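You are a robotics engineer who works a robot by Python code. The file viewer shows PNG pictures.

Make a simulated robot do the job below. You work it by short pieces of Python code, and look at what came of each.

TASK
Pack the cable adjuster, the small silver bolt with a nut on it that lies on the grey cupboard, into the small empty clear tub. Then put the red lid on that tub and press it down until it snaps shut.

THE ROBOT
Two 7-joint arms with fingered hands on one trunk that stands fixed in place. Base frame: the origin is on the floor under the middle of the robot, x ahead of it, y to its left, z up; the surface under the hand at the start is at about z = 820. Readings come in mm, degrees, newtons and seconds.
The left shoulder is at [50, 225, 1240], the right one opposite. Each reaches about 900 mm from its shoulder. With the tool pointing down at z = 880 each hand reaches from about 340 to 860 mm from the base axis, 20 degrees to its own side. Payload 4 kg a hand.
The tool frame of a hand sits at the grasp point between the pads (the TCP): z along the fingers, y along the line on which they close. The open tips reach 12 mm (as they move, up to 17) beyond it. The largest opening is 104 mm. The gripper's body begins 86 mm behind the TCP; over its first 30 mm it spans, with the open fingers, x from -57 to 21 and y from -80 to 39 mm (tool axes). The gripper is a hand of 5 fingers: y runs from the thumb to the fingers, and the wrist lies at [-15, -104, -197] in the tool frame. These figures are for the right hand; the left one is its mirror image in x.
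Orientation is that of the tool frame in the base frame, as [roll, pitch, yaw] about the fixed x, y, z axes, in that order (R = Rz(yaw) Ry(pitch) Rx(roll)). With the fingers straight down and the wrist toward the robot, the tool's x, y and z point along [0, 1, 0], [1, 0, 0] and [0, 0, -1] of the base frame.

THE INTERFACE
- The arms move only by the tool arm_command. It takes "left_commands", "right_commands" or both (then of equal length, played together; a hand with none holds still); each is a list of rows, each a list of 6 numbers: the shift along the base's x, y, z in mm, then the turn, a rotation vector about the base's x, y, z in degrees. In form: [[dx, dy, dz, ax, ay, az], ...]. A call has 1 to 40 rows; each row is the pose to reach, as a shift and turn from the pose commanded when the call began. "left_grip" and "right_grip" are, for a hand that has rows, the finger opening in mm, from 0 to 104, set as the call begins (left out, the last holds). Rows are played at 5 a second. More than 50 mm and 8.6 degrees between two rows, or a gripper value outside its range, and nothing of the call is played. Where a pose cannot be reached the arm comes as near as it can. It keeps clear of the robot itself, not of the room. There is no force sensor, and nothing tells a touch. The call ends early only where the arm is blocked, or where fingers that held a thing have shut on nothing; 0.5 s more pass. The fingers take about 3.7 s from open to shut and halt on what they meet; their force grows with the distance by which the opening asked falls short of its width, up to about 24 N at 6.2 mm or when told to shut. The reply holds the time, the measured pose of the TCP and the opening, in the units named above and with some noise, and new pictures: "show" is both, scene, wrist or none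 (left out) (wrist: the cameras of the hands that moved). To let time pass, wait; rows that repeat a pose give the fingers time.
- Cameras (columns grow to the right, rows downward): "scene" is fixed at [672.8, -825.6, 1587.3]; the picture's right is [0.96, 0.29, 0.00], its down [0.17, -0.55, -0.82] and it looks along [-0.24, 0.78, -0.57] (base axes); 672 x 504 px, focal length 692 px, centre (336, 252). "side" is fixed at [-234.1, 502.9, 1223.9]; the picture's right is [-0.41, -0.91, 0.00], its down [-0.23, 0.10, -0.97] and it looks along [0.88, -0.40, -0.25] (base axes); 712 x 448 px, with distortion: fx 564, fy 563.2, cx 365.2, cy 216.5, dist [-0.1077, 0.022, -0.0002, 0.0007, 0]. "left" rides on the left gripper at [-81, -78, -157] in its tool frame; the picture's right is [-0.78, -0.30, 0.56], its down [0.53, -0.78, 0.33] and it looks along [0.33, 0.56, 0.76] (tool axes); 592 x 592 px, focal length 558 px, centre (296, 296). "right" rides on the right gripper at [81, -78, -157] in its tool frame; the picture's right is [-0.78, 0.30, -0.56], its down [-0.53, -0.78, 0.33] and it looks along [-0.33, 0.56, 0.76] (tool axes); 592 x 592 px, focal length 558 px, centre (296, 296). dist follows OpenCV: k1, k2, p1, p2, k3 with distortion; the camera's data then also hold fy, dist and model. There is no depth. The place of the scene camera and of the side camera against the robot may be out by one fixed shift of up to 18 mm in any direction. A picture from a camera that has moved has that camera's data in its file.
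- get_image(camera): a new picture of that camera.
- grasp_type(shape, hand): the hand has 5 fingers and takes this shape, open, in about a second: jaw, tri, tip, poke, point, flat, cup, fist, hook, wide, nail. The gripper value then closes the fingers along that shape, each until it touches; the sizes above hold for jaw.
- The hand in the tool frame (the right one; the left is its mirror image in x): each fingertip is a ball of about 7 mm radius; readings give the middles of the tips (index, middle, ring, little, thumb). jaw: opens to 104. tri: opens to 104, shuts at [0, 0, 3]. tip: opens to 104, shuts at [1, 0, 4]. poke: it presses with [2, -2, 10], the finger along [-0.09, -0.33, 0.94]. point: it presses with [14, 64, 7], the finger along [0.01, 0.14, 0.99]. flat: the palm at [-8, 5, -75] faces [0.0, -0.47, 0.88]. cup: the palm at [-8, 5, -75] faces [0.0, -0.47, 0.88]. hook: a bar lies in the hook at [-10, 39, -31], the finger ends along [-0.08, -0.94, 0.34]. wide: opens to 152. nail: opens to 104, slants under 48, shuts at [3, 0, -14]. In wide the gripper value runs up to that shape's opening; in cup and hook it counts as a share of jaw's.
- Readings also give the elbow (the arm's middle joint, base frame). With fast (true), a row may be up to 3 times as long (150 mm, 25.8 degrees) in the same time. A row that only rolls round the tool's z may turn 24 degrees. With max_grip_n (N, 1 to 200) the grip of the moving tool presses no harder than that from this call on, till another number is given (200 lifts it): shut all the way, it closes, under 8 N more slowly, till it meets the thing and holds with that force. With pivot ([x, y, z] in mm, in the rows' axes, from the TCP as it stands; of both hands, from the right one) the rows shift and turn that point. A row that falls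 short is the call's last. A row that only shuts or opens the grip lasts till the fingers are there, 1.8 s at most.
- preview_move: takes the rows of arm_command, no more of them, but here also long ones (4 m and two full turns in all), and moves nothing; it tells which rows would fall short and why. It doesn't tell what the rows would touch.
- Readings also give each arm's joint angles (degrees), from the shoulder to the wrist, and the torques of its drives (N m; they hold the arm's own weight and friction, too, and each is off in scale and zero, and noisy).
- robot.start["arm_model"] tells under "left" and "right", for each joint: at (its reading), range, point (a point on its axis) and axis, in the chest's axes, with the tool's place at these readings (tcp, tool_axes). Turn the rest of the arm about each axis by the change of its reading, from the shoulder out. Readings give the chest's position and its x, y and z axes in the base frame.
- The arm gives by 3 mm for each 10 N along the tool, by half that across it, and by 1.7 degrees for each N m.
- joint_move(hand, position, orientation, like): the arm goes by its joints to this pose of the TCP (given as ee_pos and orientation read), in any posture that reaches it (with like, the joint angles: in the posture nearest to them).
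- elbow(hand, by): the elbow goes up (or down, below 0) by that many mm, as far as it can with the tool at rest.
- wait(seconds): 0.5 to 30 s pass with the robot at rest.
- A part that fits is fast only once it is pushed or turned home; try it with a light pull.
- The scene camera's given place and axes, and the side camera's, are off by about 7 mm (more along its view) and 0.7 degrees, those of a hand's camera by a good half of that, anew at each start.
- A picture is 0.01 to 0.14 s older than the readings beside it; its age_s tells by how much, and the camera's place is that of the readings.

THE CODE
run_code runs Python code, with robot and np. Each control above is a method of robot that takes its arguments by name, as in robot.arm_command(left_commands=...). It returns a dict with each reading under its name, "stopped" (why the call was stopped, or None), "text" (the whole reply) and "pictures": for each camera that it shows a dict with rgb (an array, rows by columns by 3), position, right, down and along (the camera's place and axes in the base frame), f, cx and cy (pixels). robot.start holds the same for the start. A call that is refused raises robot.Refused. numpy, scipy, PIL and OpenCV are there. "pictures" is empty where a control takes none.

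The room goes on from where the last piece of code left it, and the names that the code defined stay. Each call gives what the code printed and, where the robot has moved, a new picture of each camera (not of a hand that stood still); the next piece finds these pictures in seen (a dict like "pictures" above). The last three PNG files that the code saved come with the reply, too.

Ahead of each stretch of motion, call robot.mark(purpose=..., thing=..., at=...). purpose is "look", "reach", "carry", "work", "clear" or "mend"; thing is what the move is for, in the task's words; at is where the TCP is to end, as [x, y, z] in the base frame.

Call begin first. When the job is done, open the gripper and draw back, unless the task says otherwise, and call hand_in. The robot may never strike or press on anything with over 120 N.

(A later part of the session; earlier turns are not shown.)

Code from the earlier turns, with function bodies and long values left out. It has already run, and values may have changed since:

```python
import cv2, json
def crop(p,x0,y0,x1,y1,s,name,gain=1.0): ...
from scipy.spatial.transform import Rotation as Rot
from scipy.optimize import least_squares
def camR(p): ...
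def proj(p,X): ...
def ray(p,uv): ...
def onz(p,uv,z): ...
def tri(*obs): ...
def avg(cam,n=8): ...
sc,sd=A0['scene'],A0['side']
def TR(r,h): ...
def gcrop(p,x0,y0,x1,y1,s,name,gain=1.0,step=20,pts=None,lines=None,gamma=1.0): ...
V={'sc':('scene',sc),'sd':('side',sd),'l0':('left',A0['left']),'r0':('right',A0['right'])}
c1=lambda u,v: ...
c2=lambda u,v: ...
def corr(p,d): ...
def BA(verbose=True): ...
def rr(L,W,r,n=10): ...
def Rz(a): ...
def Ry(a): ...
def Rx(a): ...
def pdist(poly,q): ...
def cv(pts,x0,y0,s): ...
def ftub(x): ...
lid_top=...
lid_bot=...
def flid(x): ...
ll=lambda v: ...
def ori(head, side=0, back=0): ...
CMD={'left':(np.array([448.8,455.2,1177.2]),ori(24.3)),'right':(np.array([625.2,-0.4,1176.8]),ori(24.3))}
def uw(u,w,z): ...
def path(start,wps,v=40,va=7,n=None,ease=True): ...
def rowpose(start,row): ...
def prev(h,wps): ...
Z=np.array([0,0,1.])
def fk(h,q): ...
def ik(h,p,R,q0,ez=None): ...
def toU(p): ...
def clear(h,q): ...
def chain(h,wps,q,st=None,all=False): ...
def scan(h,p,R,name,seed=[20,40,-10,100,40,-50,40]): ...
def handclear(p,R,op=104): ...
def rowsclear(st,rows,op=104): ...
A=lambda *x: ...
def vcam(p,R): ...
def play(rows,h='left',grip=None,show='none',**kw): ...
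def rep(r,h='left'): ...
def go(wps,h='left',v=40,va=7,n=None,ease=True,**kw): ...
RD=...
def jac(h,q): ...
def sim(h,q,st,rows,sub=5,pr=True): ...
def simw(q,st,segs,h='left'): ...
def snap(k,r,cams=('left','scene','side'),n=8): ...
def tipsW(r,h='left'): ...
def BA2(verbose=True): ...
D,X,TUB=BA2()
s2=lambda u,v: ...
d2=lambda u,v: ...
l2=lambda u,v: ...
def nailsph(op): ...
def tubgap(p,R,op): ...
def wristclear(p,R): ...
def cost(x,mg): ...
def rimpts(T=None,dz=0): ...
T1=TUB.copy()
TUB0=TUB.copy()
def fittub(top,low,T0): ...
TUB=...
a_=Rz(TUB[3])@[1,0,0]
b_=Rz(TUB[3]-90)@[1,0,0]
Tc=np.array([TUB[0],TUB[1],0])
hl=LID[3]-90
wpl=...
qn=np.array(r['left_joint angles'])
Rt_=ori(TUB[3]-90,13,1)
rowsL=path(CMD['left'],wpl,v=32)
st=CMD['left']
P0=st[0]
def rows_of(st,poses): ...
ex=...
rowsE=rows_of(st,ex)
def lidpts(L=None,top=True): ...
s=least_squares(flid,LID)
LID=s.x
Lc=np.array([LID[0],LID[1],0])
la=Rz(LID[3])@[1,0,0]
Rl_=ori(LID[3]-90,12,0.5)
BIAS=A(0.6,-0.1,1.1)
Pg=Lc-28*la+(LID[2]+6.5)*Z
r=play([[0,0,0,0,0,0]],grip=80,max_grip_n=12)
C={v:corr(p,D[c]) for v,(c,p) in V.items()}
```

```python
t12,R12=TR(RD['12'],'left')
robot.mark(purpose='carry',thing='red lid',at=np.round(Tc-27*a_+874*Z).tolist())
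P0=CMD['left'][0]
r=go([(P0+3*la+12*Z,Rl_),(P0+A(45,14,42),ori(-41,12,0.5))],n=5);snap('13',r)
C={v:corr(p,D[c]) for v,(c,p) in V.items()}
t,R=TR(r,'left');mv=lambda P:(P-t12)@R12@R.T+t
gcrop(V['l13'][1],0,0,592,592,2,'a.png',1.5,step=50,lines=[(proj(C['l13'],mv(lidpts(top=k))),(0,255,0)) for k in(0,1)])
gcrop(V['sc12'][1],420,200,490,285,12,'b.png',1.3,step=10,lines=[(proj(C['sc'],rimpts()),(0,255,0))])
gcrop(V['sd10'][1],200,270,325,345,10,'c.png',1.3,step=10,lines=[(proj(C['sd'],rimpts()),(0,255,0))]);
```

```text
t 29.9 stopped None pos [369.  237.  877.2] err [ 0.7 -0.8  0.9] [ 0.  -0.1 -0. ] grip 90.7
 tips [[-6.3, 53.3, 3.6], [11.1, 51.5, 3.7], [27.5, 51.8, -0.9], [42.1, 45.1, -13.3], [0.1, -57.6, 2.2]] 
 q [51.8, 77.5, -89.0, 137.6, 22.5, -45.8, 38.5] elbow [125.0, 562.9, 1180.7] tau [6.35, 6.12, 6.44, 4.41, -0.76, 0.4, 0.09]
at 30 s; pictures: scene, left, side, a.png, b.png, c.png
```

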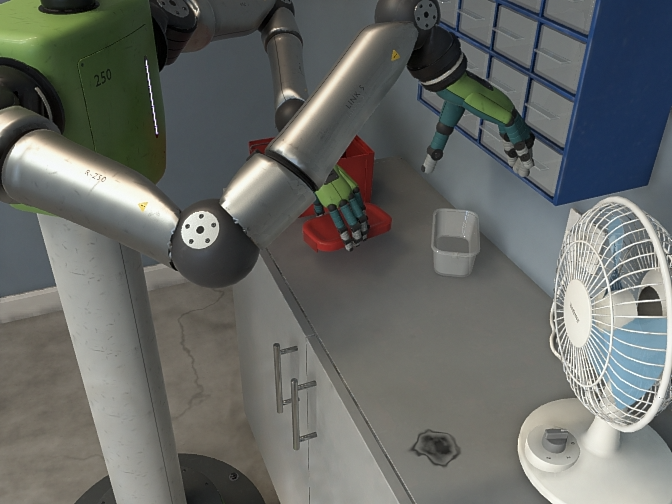

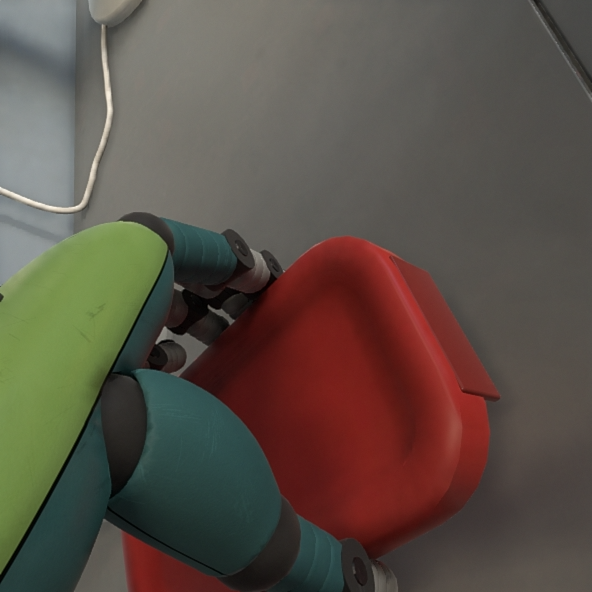

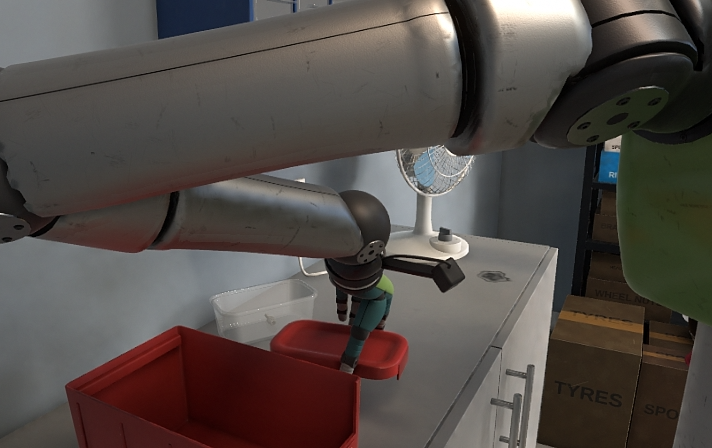

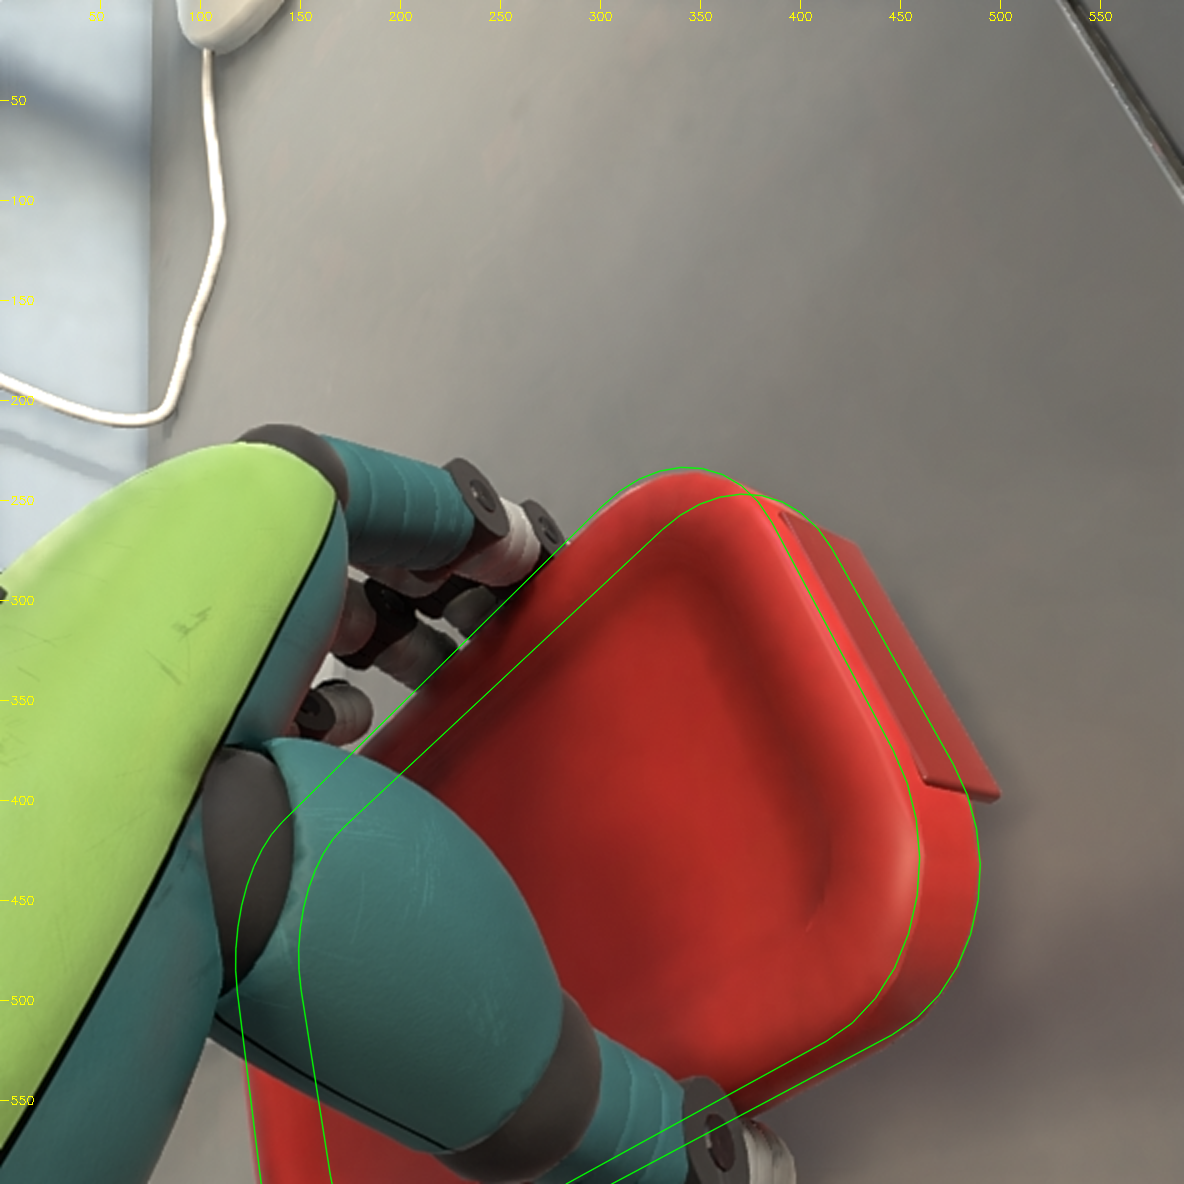

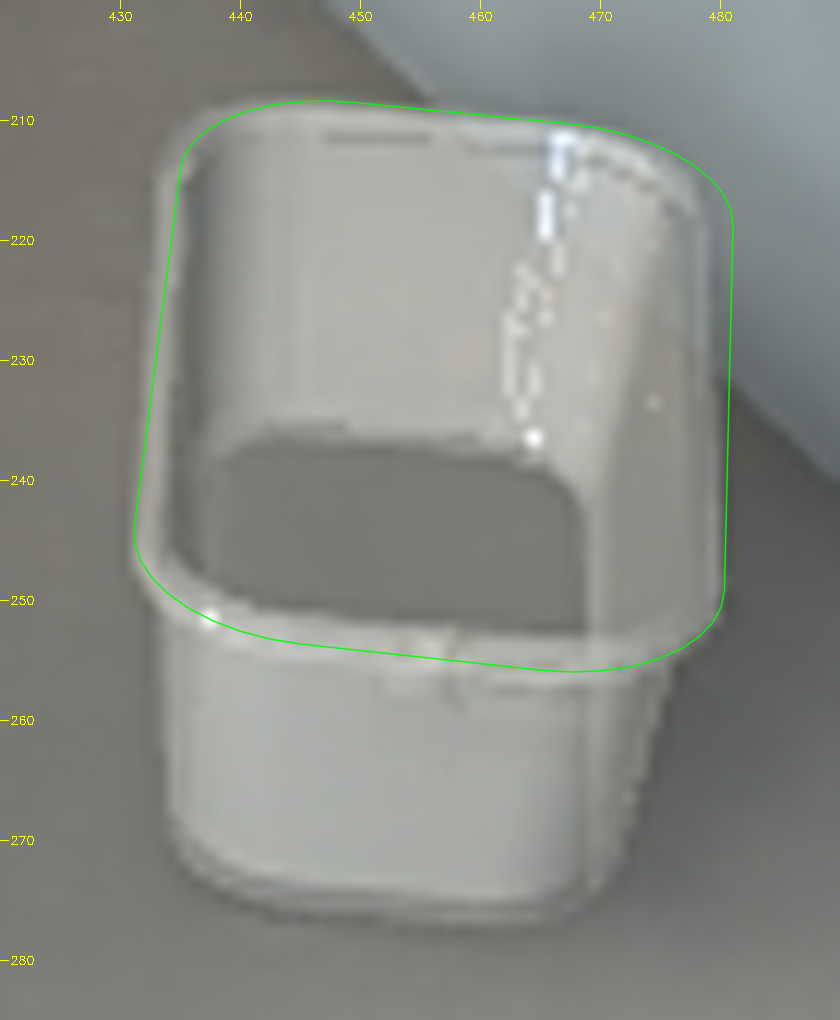

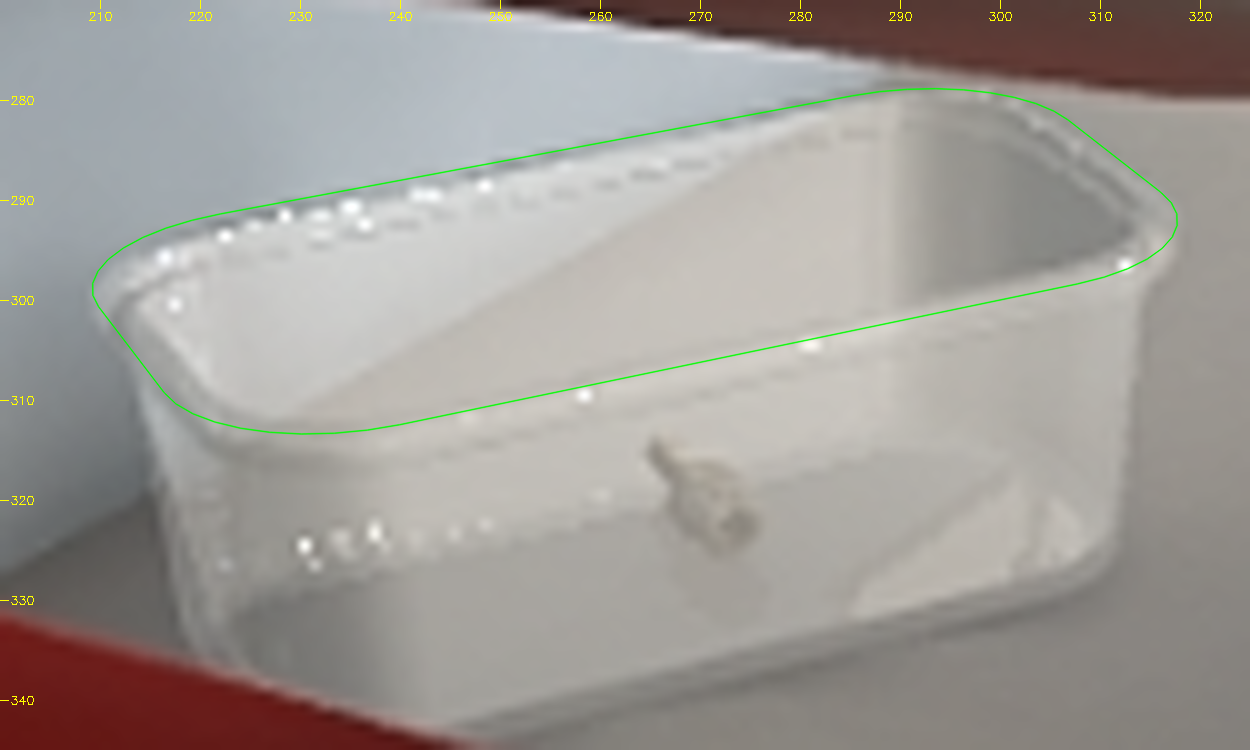

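```python
from scipy.ndimage import map_coordinates,gaussian_filter
def samp(im,uv): return map_coordinates(im,[uv[:,1]-0.5,uv[:,0]-0.5],order=3,mode='nearest')
def dense(P,step=2):
    d=np.r_[0,np.cumsum(np.linalg.norm(np.diff(P,axis=0),axis=1))];s=np.arange(0,d[-1],step);return np.c_[[np.interp(s,d,P[:,k]) for k in range(P.shape[1])]].T
band=np.concatenate([dense(rr(TUB[4]+2*o,TUB[5]+2*o,TUB[6]+o))+[0,0,dz] for o in(-5,-3,-1,1,3) for dz in(1,-3)]+[dense(rr(TUB[4]+2*o,TUB[5]+2*o,23))+[0,0,-56] for o in(-12,-10,-8,-6)])
def hp(p): g=p['rgb'].mean(2);return gaussian_filter(g,0.7)-gaussian_filter(g,2.5)
W3=lambda T,P:P@Rz(T[3]).T+T[:3]
pairs=[(C['sc'],hp(sc),hp(V['sc12'][1])),(C['sd'],hp(sd),hp(V['sd13'][1]))]
ref=[samp(a,proj(c,W3(TUB0,band))) for c,a,b in pairs]
def f(x):
    T=TUB0.copy();T[0],T[1],T[3]=x
    return np.concatenate([samp(b,proj(c,W3(T,band)))-rf for (c,a,b),rf in zip(pairs,ref)])
s=least_squares(f,[588.5,305,97.5],loss='soft_l1',f_scale=3,diff_step=1e-4);print(np.round(s.x,2).tolist())
Tm=fittub({'sc':cv([(330,101),(500,113),(620,132),(690,173),(711,230),(716,400),(721,580),(132,550),(146,350),(160,170),(200,117)],420,200,12),'sd':cv([(97,295),(130,256),(220,222),(500,168),(700,127),(1080,140),(1150,192),(1178,230)],200,270,10)},{'sc':cv([(280,660),(540,688)],420,200,12),'sd':cv([(320,468),(600,417),(900,352)],200,270,10)},TUB)
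TUB=TUB.copy();TUB[[0,1,3]]=0.7*s.x+0.3*Tm[[0,1,3]];print(TUB)
gcrop(V['sc12'][1],420,200,490,285,9,'b.png',1.3,step=10,lines=[(proj(C['sc'],rimpts()),(0,255,0))]);
```

```text
[587.55, 305.86, 98.32]
[587.31, 305.47, 97.96] [-0.2  0.2  0.3  0.3  0.1  0.3  0.3  0.  -0.4 -0.3  0.1 -0.8 -0.3  0.2
 -0.   0.2 -0.7 -0.8  0.2  0.2  0.6  0.5  0.7  1. ]
[587.5 305.7 878.5  98.2 163.1  90.3  27.2   3.3   8.7 821.3]
at 30 s; pictures: b.png
```

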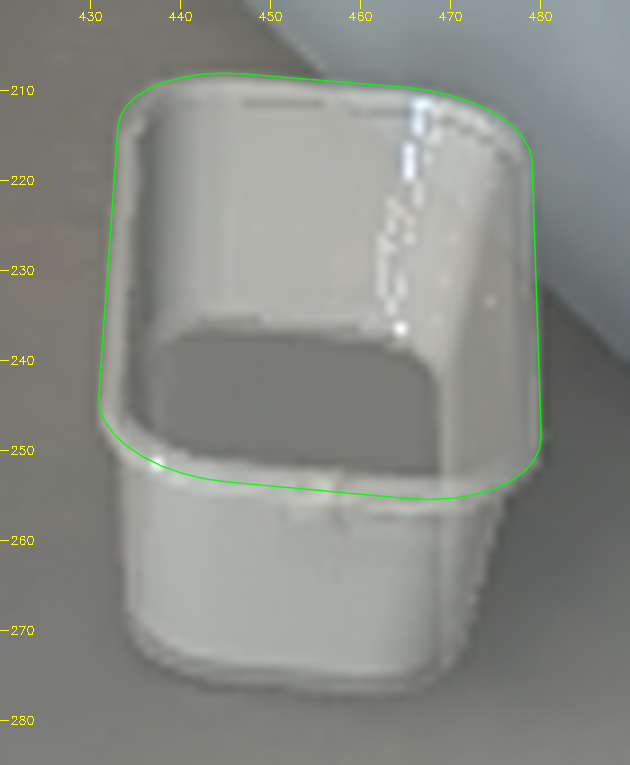

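```python
a_=Rz(TUB[3])@[1,0,0];b_=Rz(TUB[3]-90)@[1,0,0];Tc=np.array([TUB[0],TUB[1],0])
dR=Rz(TUB[3]-39.6);Lc0=A(345.0,241.8,0)
Pt=Tc+dR@(t12-Lc0);Rt=dR@Rl_
BIAS=A(0.0,-0.5,1.0)
wpt=[(A(465,252,903),ori(-18,12,0.5)),(Pt-30*b_+70*Z-BIAS,Rz(-3)@Rt),(Pt+63*Z-BIAS,Rt)]
simw(r['left_joint angles'],CMD['left'],[('carry',wpt)])
rowsT=path(CMD['left'],wpt,v=32,va=6);rc=rowsclear(CMD['left'],rowsT,97);print(Pt,len(rowsT),rc)
if min(v[0] for v in rc.values())>18:
    r=play(rowsT);snap('14',r)
    C={v:corr(p,D[c]) for v,(c,p) in V.items()}
    LT=np.array([TUB[0],TUB[1],829+63,TUB[3],167,96.3,28,16.3,0])
    ln=lambda v:[(proj(C[v],lidpts(LT,k)),(0,255,0)) for k in(0,1)]+[(proj(C[v],rimpts()),(0,255,255))]
    gcrop(V['l14'][1],200,180,592,592,3,'a.png',1.5,step=50,lines=ln('l14'))
    gcrop(V['sc14'][1],415,180,500,285,10,'b.png',1.3,step=10,lines=ln('sc'))
    gcrop(V['sd14'][1],195,245,330,345,9,'c.png',1.3,step=10,lines=ln('sd'))
```

```text
carry [ 63.  50. -78. 101.  32. -75.  62.] [ 267.  479. 1132.] {'cab': (26, 'wrist'), 'hand': (30, 'fore')}
[592.3 279.3 836.1] 12 {'cab': (26, 'wrist'), 'hand': (33, 'wrist'), 'bin': (89, 'palm2'), 'wall': (33, 'fing'), 'top': (48, 'tip')}
t 32.8 stopped None pos [594.1 278.9 897.9] err [ 1.8 -0.9 -0.2] [-0.1 -0.  -0. ] grip 91.0
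 tips [[-6.3, 53.3, 3.6], [11.1, 51.5, 3.7], [28.4, 52.2, 0.2], [42.9, 48.0, -15.2], [-0.2, -58.6, 1.9]] 
 q [63.1, 49.4, -78.5, 100.4, 32.6, -75.2, 61.9] elbow [268.1, 477.8, 1135.7] tau [14.79, 4.14, 7.62, 2.83, -1.08, 0.13, 0.09]
at 33 s; pictures: scene, left, side, a.png, b.png, c.png
```

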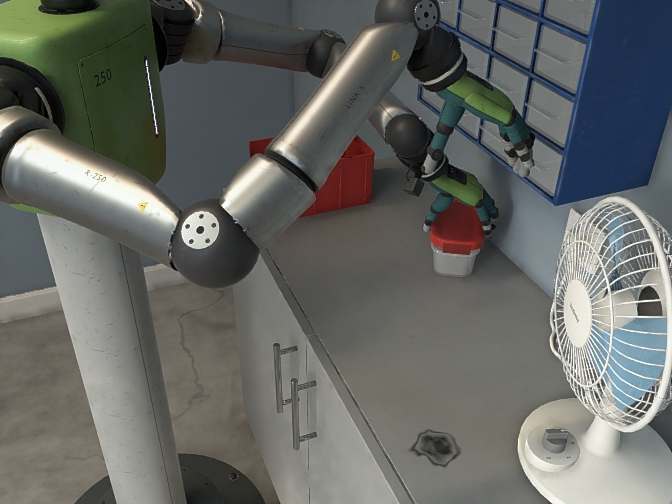

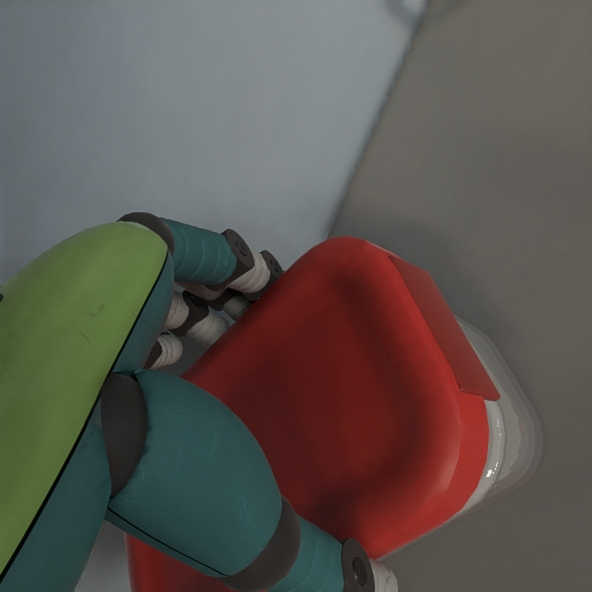

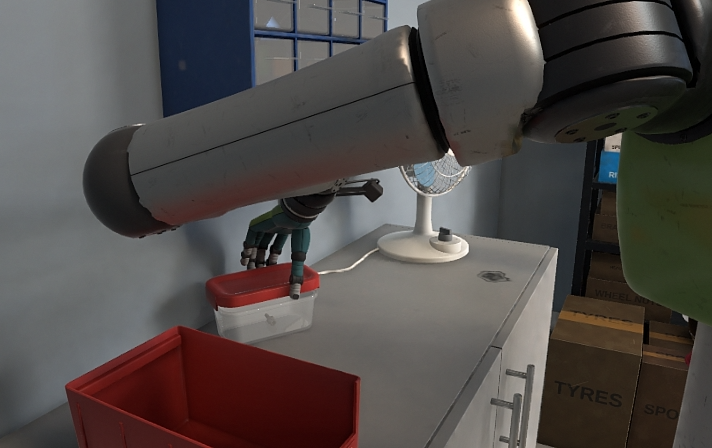

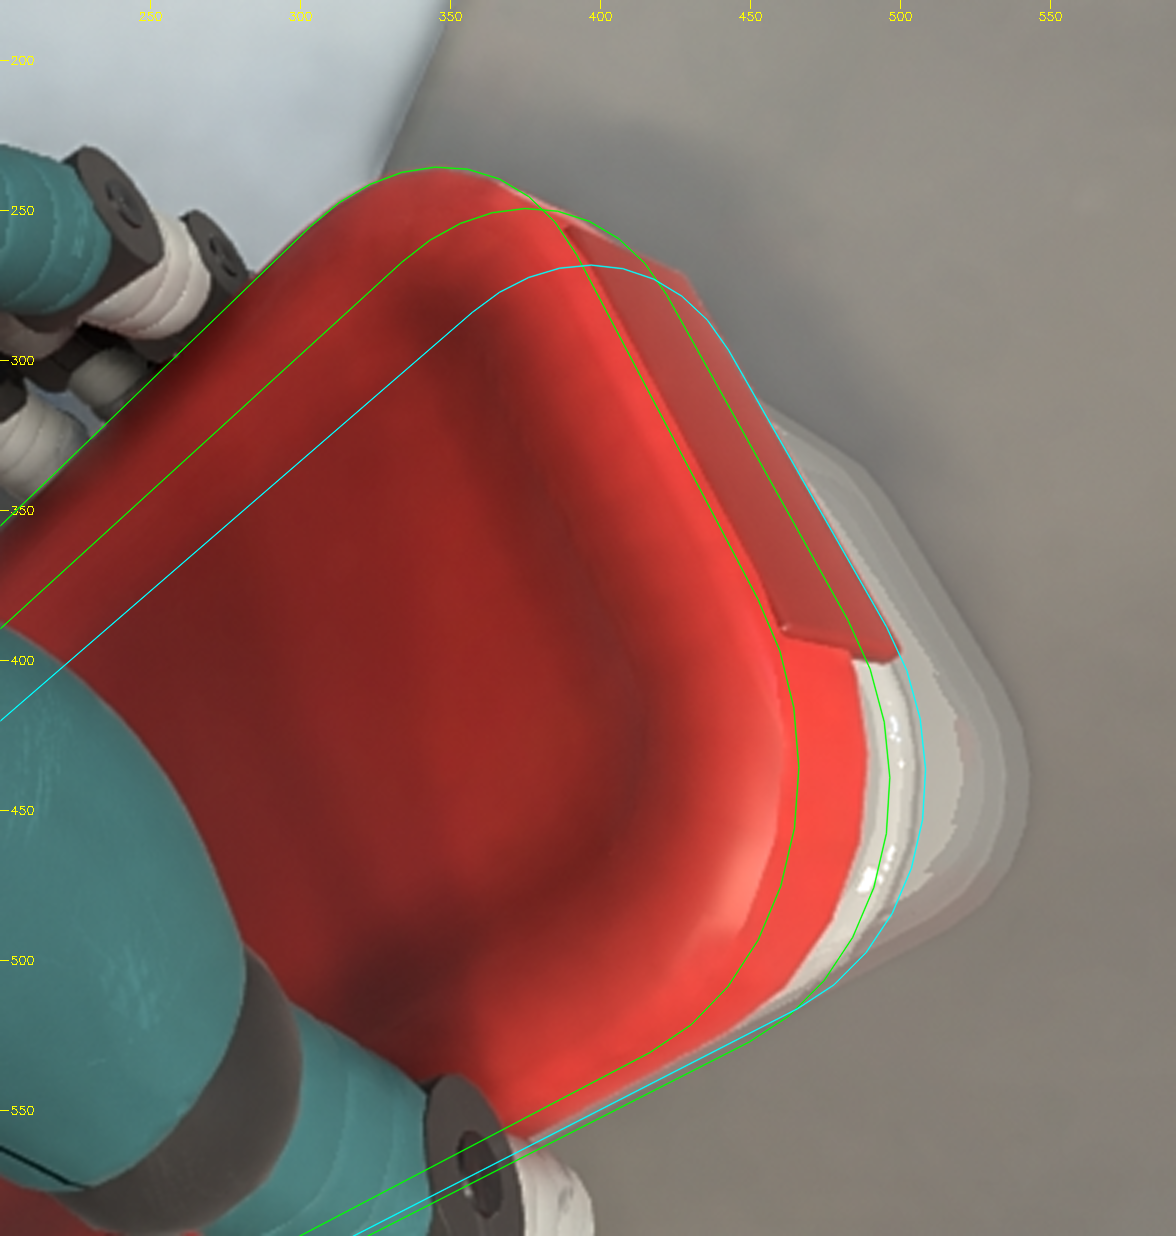

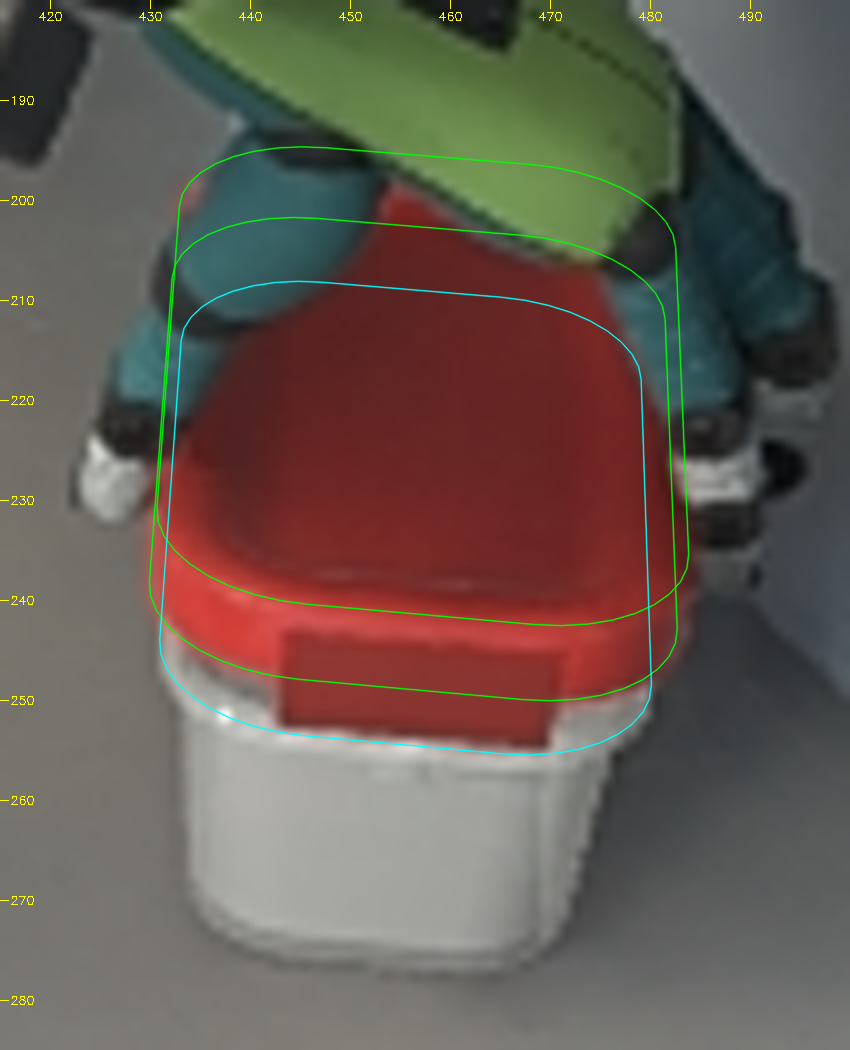

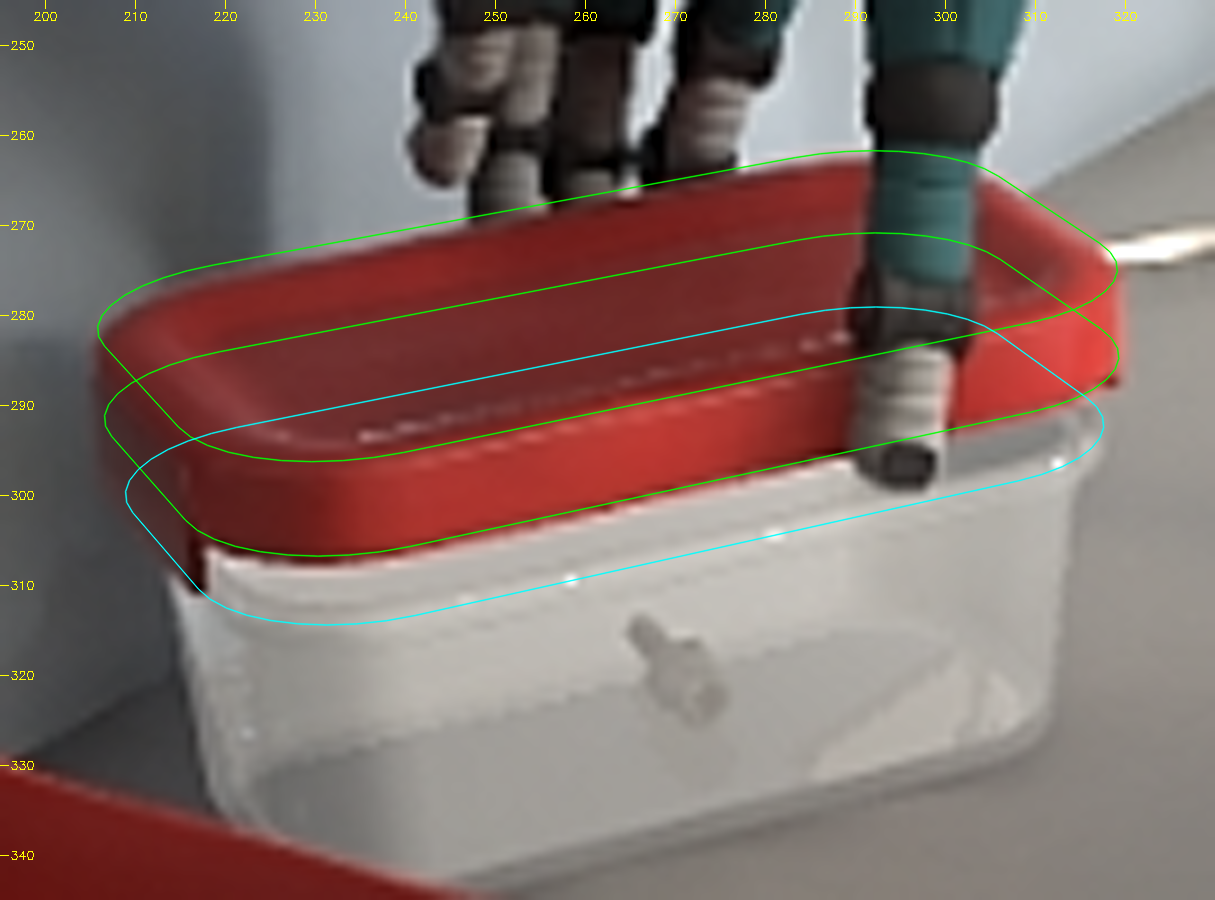

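```python
def views(k,dz,ov=True):
    global C
    C={v:corr(p,D[c]) for v,(c,p) in V.items()}
    LT=np.array([TUB[0],TUB[1],dz,TUB[3],167,96.3,28,16.3,0])
    ln=lambda v:[(proj(C[v],lidpts(LT,j)),(0,255,0)) for j in(0,1)] if ov else None
    gcrop(V['l'+k][1],200,180,592,592,2.5,'a.png',1.5,step=50)
    gcrop(V['sc'+k][1],415,185,500,285,10,'b.png',1.3,step=10,lines=ln('sc'))
    gcrop(V['sd'+k][1],195,250,330,345,9,'c.png',1.3,step=10,lines=ln('sd'))
def shift(k1,k2,cam,box):
    x0,y0,x1,y1=box;g=lambda k:V[cam+k][1]['rgb'][y0:y1,x0:x1,1].astype(np.float32)
    try:
        cc,M=cv2.findTransformECC(g(k1),g(k2),np.eye(2,3,dtype=np.float32),cv2.MOTION_TRANSLATION,(3,100,1e-6),None,3);return round(cc,2),np.round(M[:,2].astype(float),2).tolist()
    except Exception as e: return 'fail'
rows=np.array([list(y*b_+z*Z)+[0,0,0] for y,z in[(-1,-2),(-1.3,-5),(-1.3,-9),(-1.3,-12),(-1.3,-14)]])
r=play(rows);snap('15',r);views('15',876)
print('tub',shift('14','15','sc',(428,265,480,282)),shift('14','15','sd',(295,312,320,338)),'lid in hand',shift('14','15','l',(445,370,480,400)),shift('14','15','l',(115,545,145,590)))
```

```text
t 34.0 stopped None pos [591.8 279.  886. ] err [ 0.7 -0.7  1.9] [-0.1 -0.1 -0. ] grip 91.4
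 tips [[-5.4, 55.5, 4.4], [11.1, 51.5, 3.7], [28.4, 52.2, 0.2], [42.9, 48.0, -15.2], [1.2, -58.7, 1.7]] 
 q [61.8, 49.2, -78.8, 99.9, 31.2, -74.2, 62.6] elbow [265.5, 476.7, 1125.5] tau [13.29, 3.56, 7.13, 1.6, -0.72, 0.16, 0.05]
tub (1.0, [0.06, 0.02]) (0.99, [-0.08, 0.01]) lid in hand (0.98, [-0.98, 1.83]) (1.0, [-2.24, 0.21])
at 34 s; pictures: scene, left, side, a.png, b.png, c.png
```

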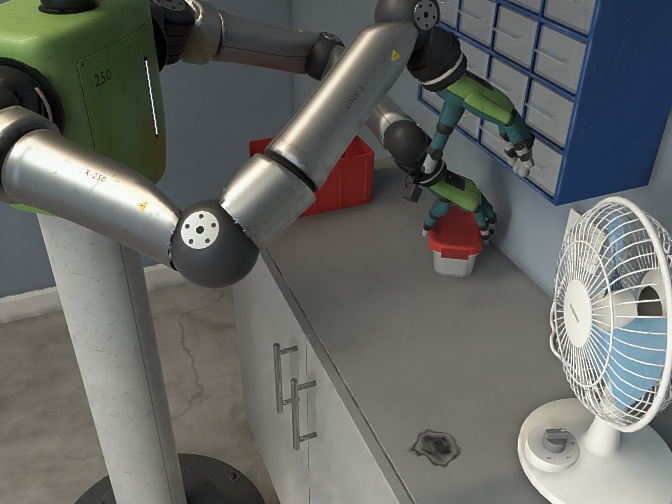

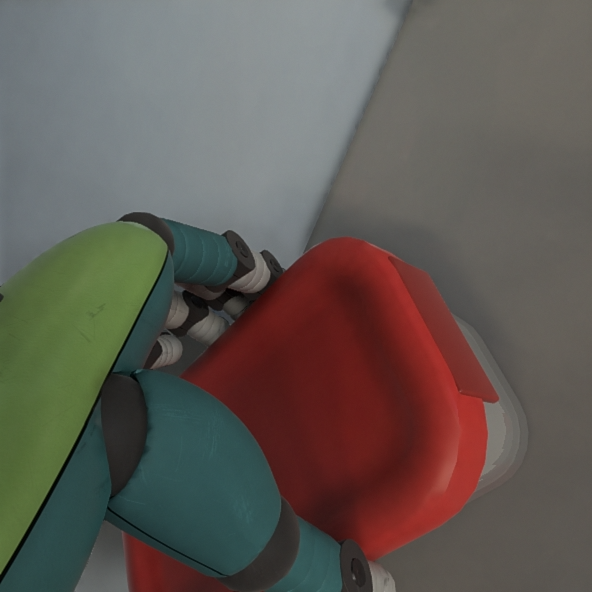

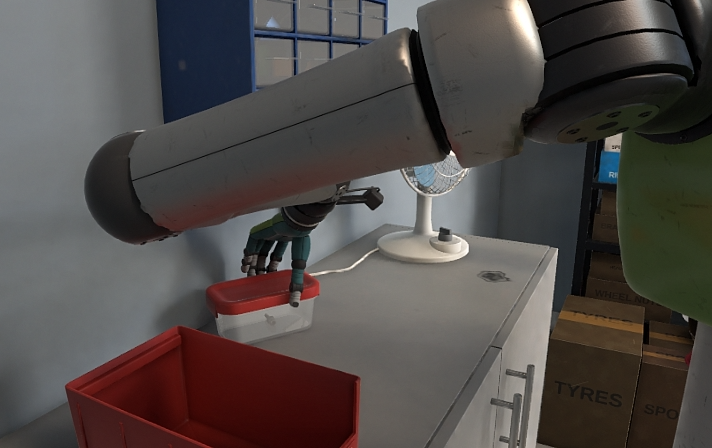

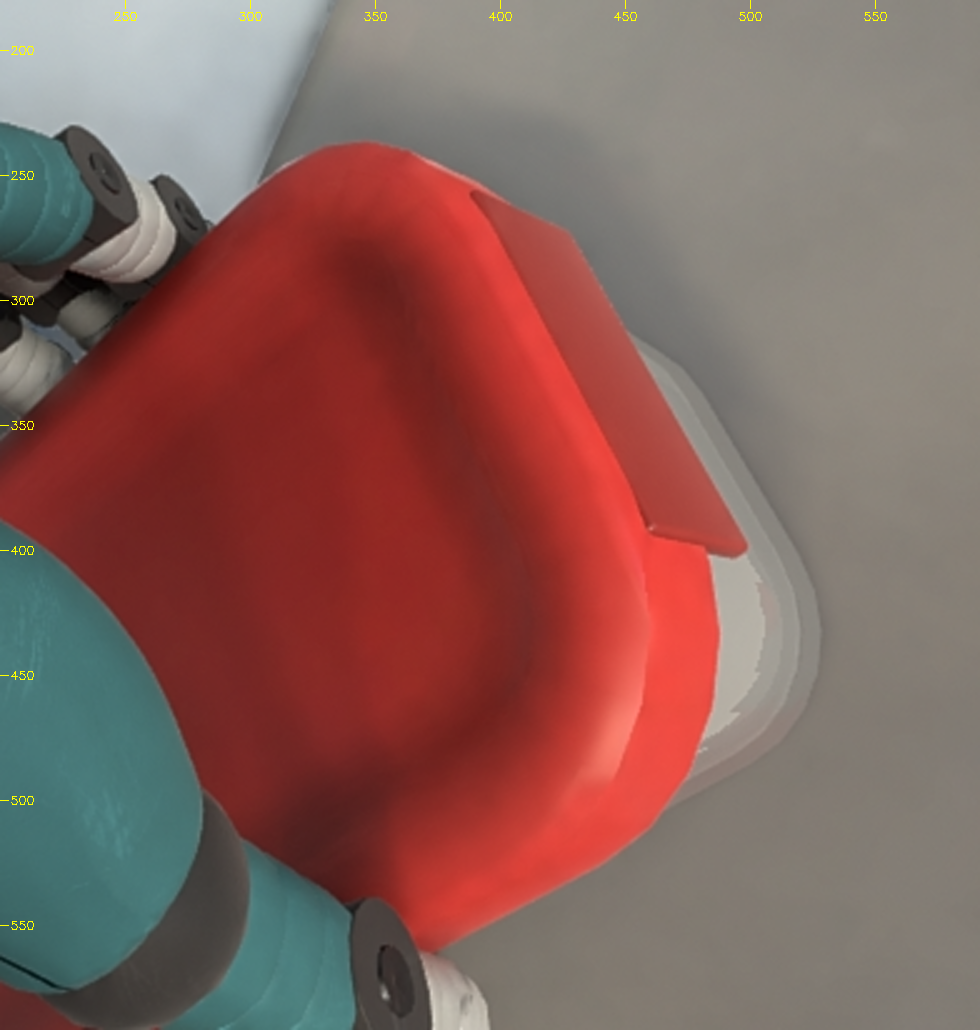

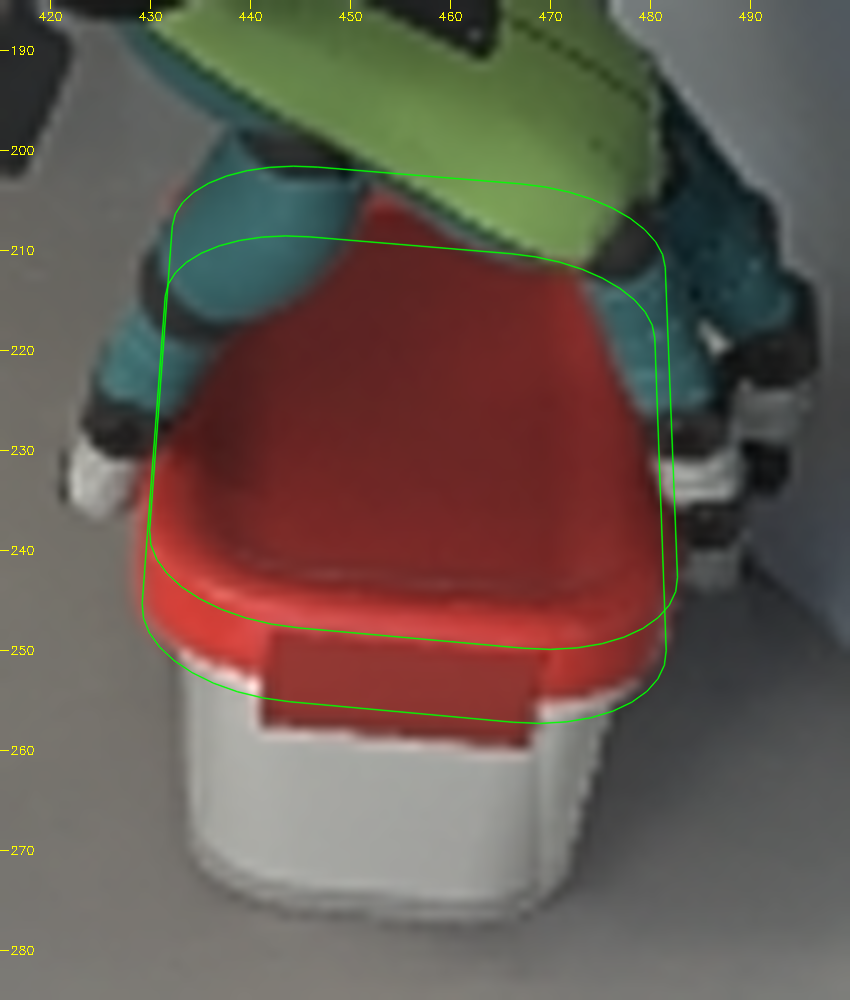

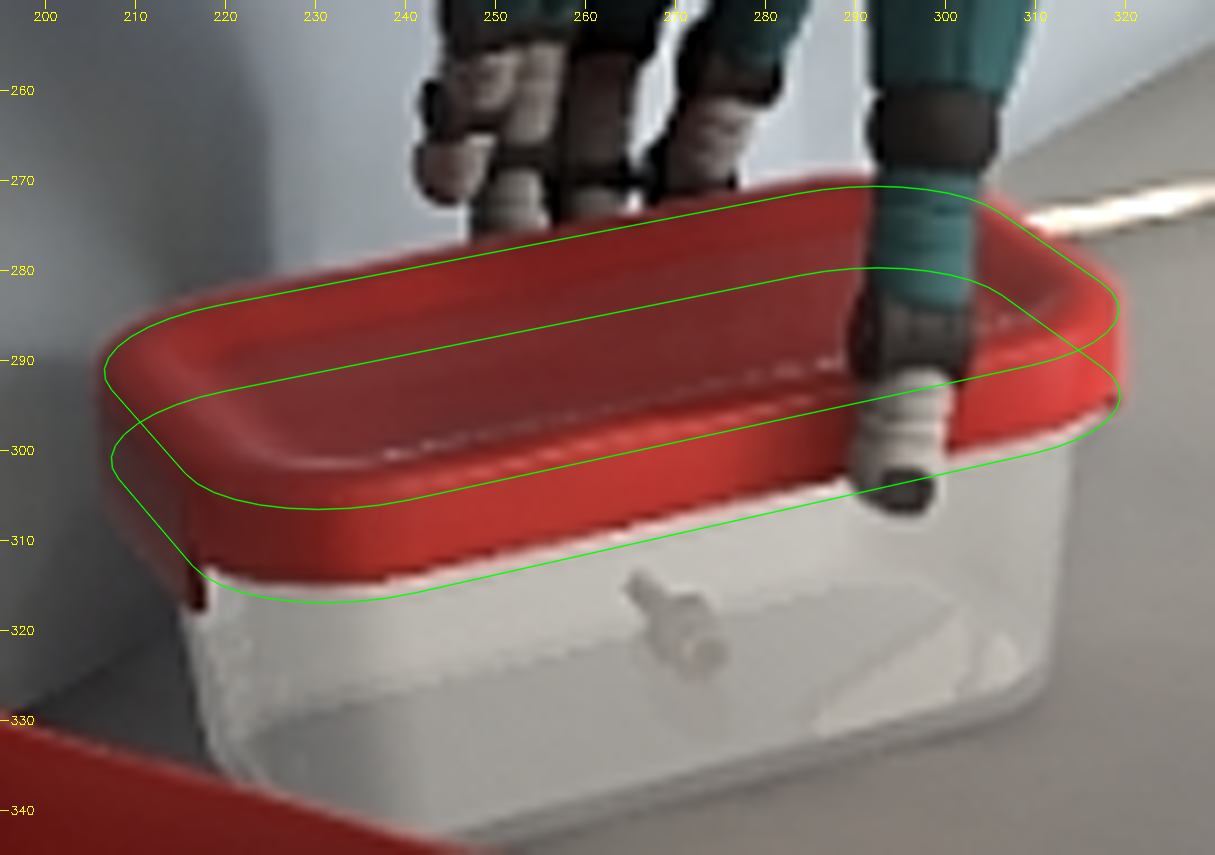

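```python
def redness(p):
    im=p['rgb'];return im[...,0]-0.5*(im[...,1]+im[...,2])
def edge(im,p,n,half=3.5):
    s=np.linspace(-half,half,71);v=samp(im,np.array(p)+s[:,None]*np.array(n));g=np.abs(np.gradient(v));i=g.argmax();w=np.clip(g-0.5*g[i],0,None)*(np.abs(s-s[i])<1.5);return (w*s).sum()/w.sum()
def report(k,z):
    g=V['sc'+k][1]['rgb'].mean(2);G=V['sc'+k][1]['rgb'][...,1]
    out=[]
    for sgn in(-1,1):
        p=proj(C['sc'],Tc-84.5*a_+sgn*25.5*b_+(z-3.5)*Z)[0];out.append(edge(G,p,(1,0),2.5)*1.87)
    wl=[]
    for sgn in(-1,1):
        e=[]
        for zz in(840,848,856):
            ins=8.7-(zz-821)/57*5.5;P=proj(C['sc'],(rr(TUB[4]-2*ins,TUB[5]-2*ins,24)@Rz(TUB[3]).T+[TUB[0],TUB[1],zz])[10:30]);p=P[(sgn*P[:,0]).argmax()];e.append(edge(G,p,(1,0),2.5)*1.9)
        wl.append(np.mean(e))
    G=V['sd'+k][1]['rgb'][...,1]
    hz=[z-1.55*edge(G,proj(C['sd'],Tc+aa*a_-48*b_+z*Z)[0],(0,1),5) for aa in(55,30,0,-50,-55)]
    print(k,'tab edges',np.round(out,2).tolist(),'b off %.2f'%np.mean(out),'tub walls',np.round(wl,2).tolist(),'skirt z',np.round(hz,1))
report('14',890);report('15',879)
gcrop(V['sc15'][1],422,225,490,280,16,'b.png',1.3,step=10)
gcrop(V['sd15'][1],200,280,325,330,11,'c.png',1.3,step=10);
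```

```text
14 tab edges [2.66, 0.04] b off 1.35 tub walls [1.22, 0.23] skirt z [890.5 890.6 891.  891.3 891.5]
15 tab edges [0.02, -1.82] b off -0.90 tub walls [1.38, 0.34] skirt z [878.8 878.8 879.1 879.  878.8]
at 34 s; pictures: b.png, c.png
```

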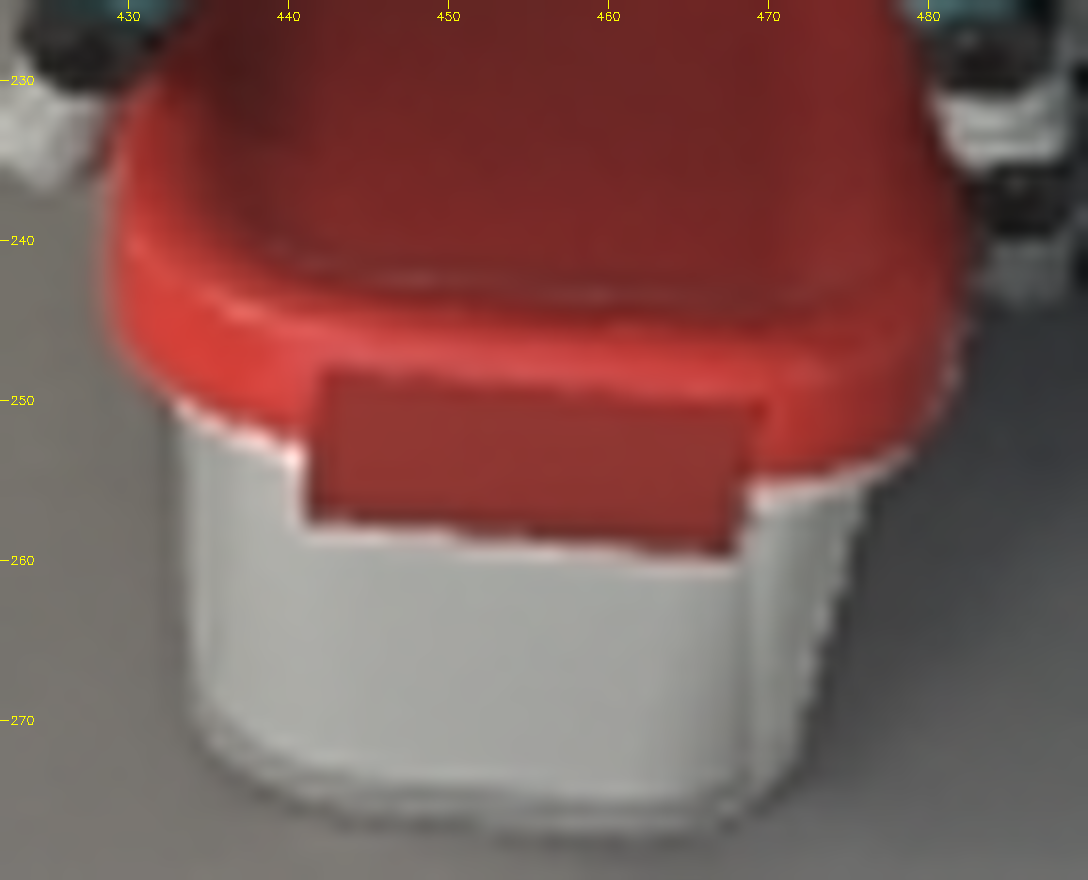

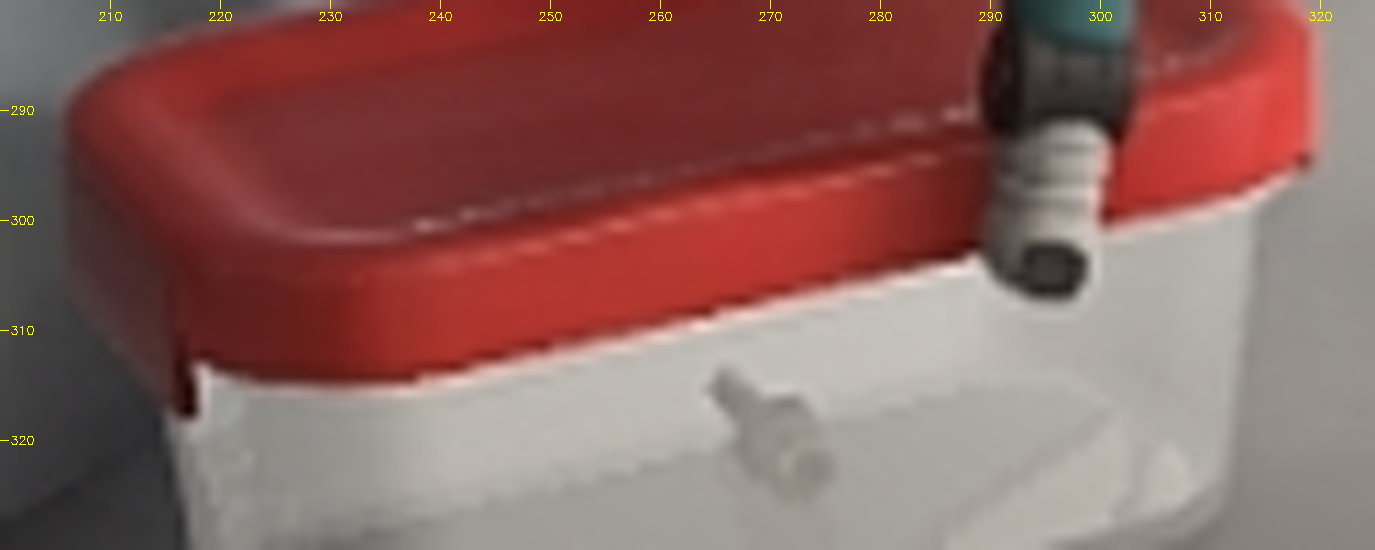

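```python
rows=np.array([list(y*b_+z*Z)+[0,0,0] for y,z in[(1.1,0),(1.2,-1.5),(1.2,-3.5),(1.2,-5)]])
r=play(rows);snap('16',r);views('16',874,False);report('16',875)
def chk(a,b): print('tub',shift(a,b,'sc',(428,268,480,282)),shift(a,b,'sd',(300,318,320,338)),'lid in hand',shift(a,b,'l',(445,370,480,400)),shift(a,b,'l',(115,545,145,590)))
chk('15','16')
```

```text
t 35.1 stopped None pos [592.5 280.2 881.3] err [0.3 0.4 2.2] [-0.   0.3  0. ] grip 97.5
 tips [[-5.6, 53.0, 2.8], [10.5, 52.7, 4.1], [26.7, 52.7, 0.4], [44.2, 47.3, -15.0], [-0.6, -58.1, 2.6]] 
 q [61.5, 48.9, -78.8, 99.2, 31.1, -73.7, 62.4] elbow [266.9, 472.7, 1127.0] tau [14.35, 2.97, 6.77, 2.35, -0.66, 0.11, -0.01]
16 tab edges [2.06, 0.15] b off 1.10 tub walls [1.78, 0.55] skirt z [872.5 871.8 871.3 871.  870.5]
tub (0.99, [0.86, 0.12]) (0.7, [-2.19, 0.38]) lid in hand fail (1.0, [0.88, -2.62])
at 35 s; pictures: scene, left, side, a.png, b.png, c.png
```

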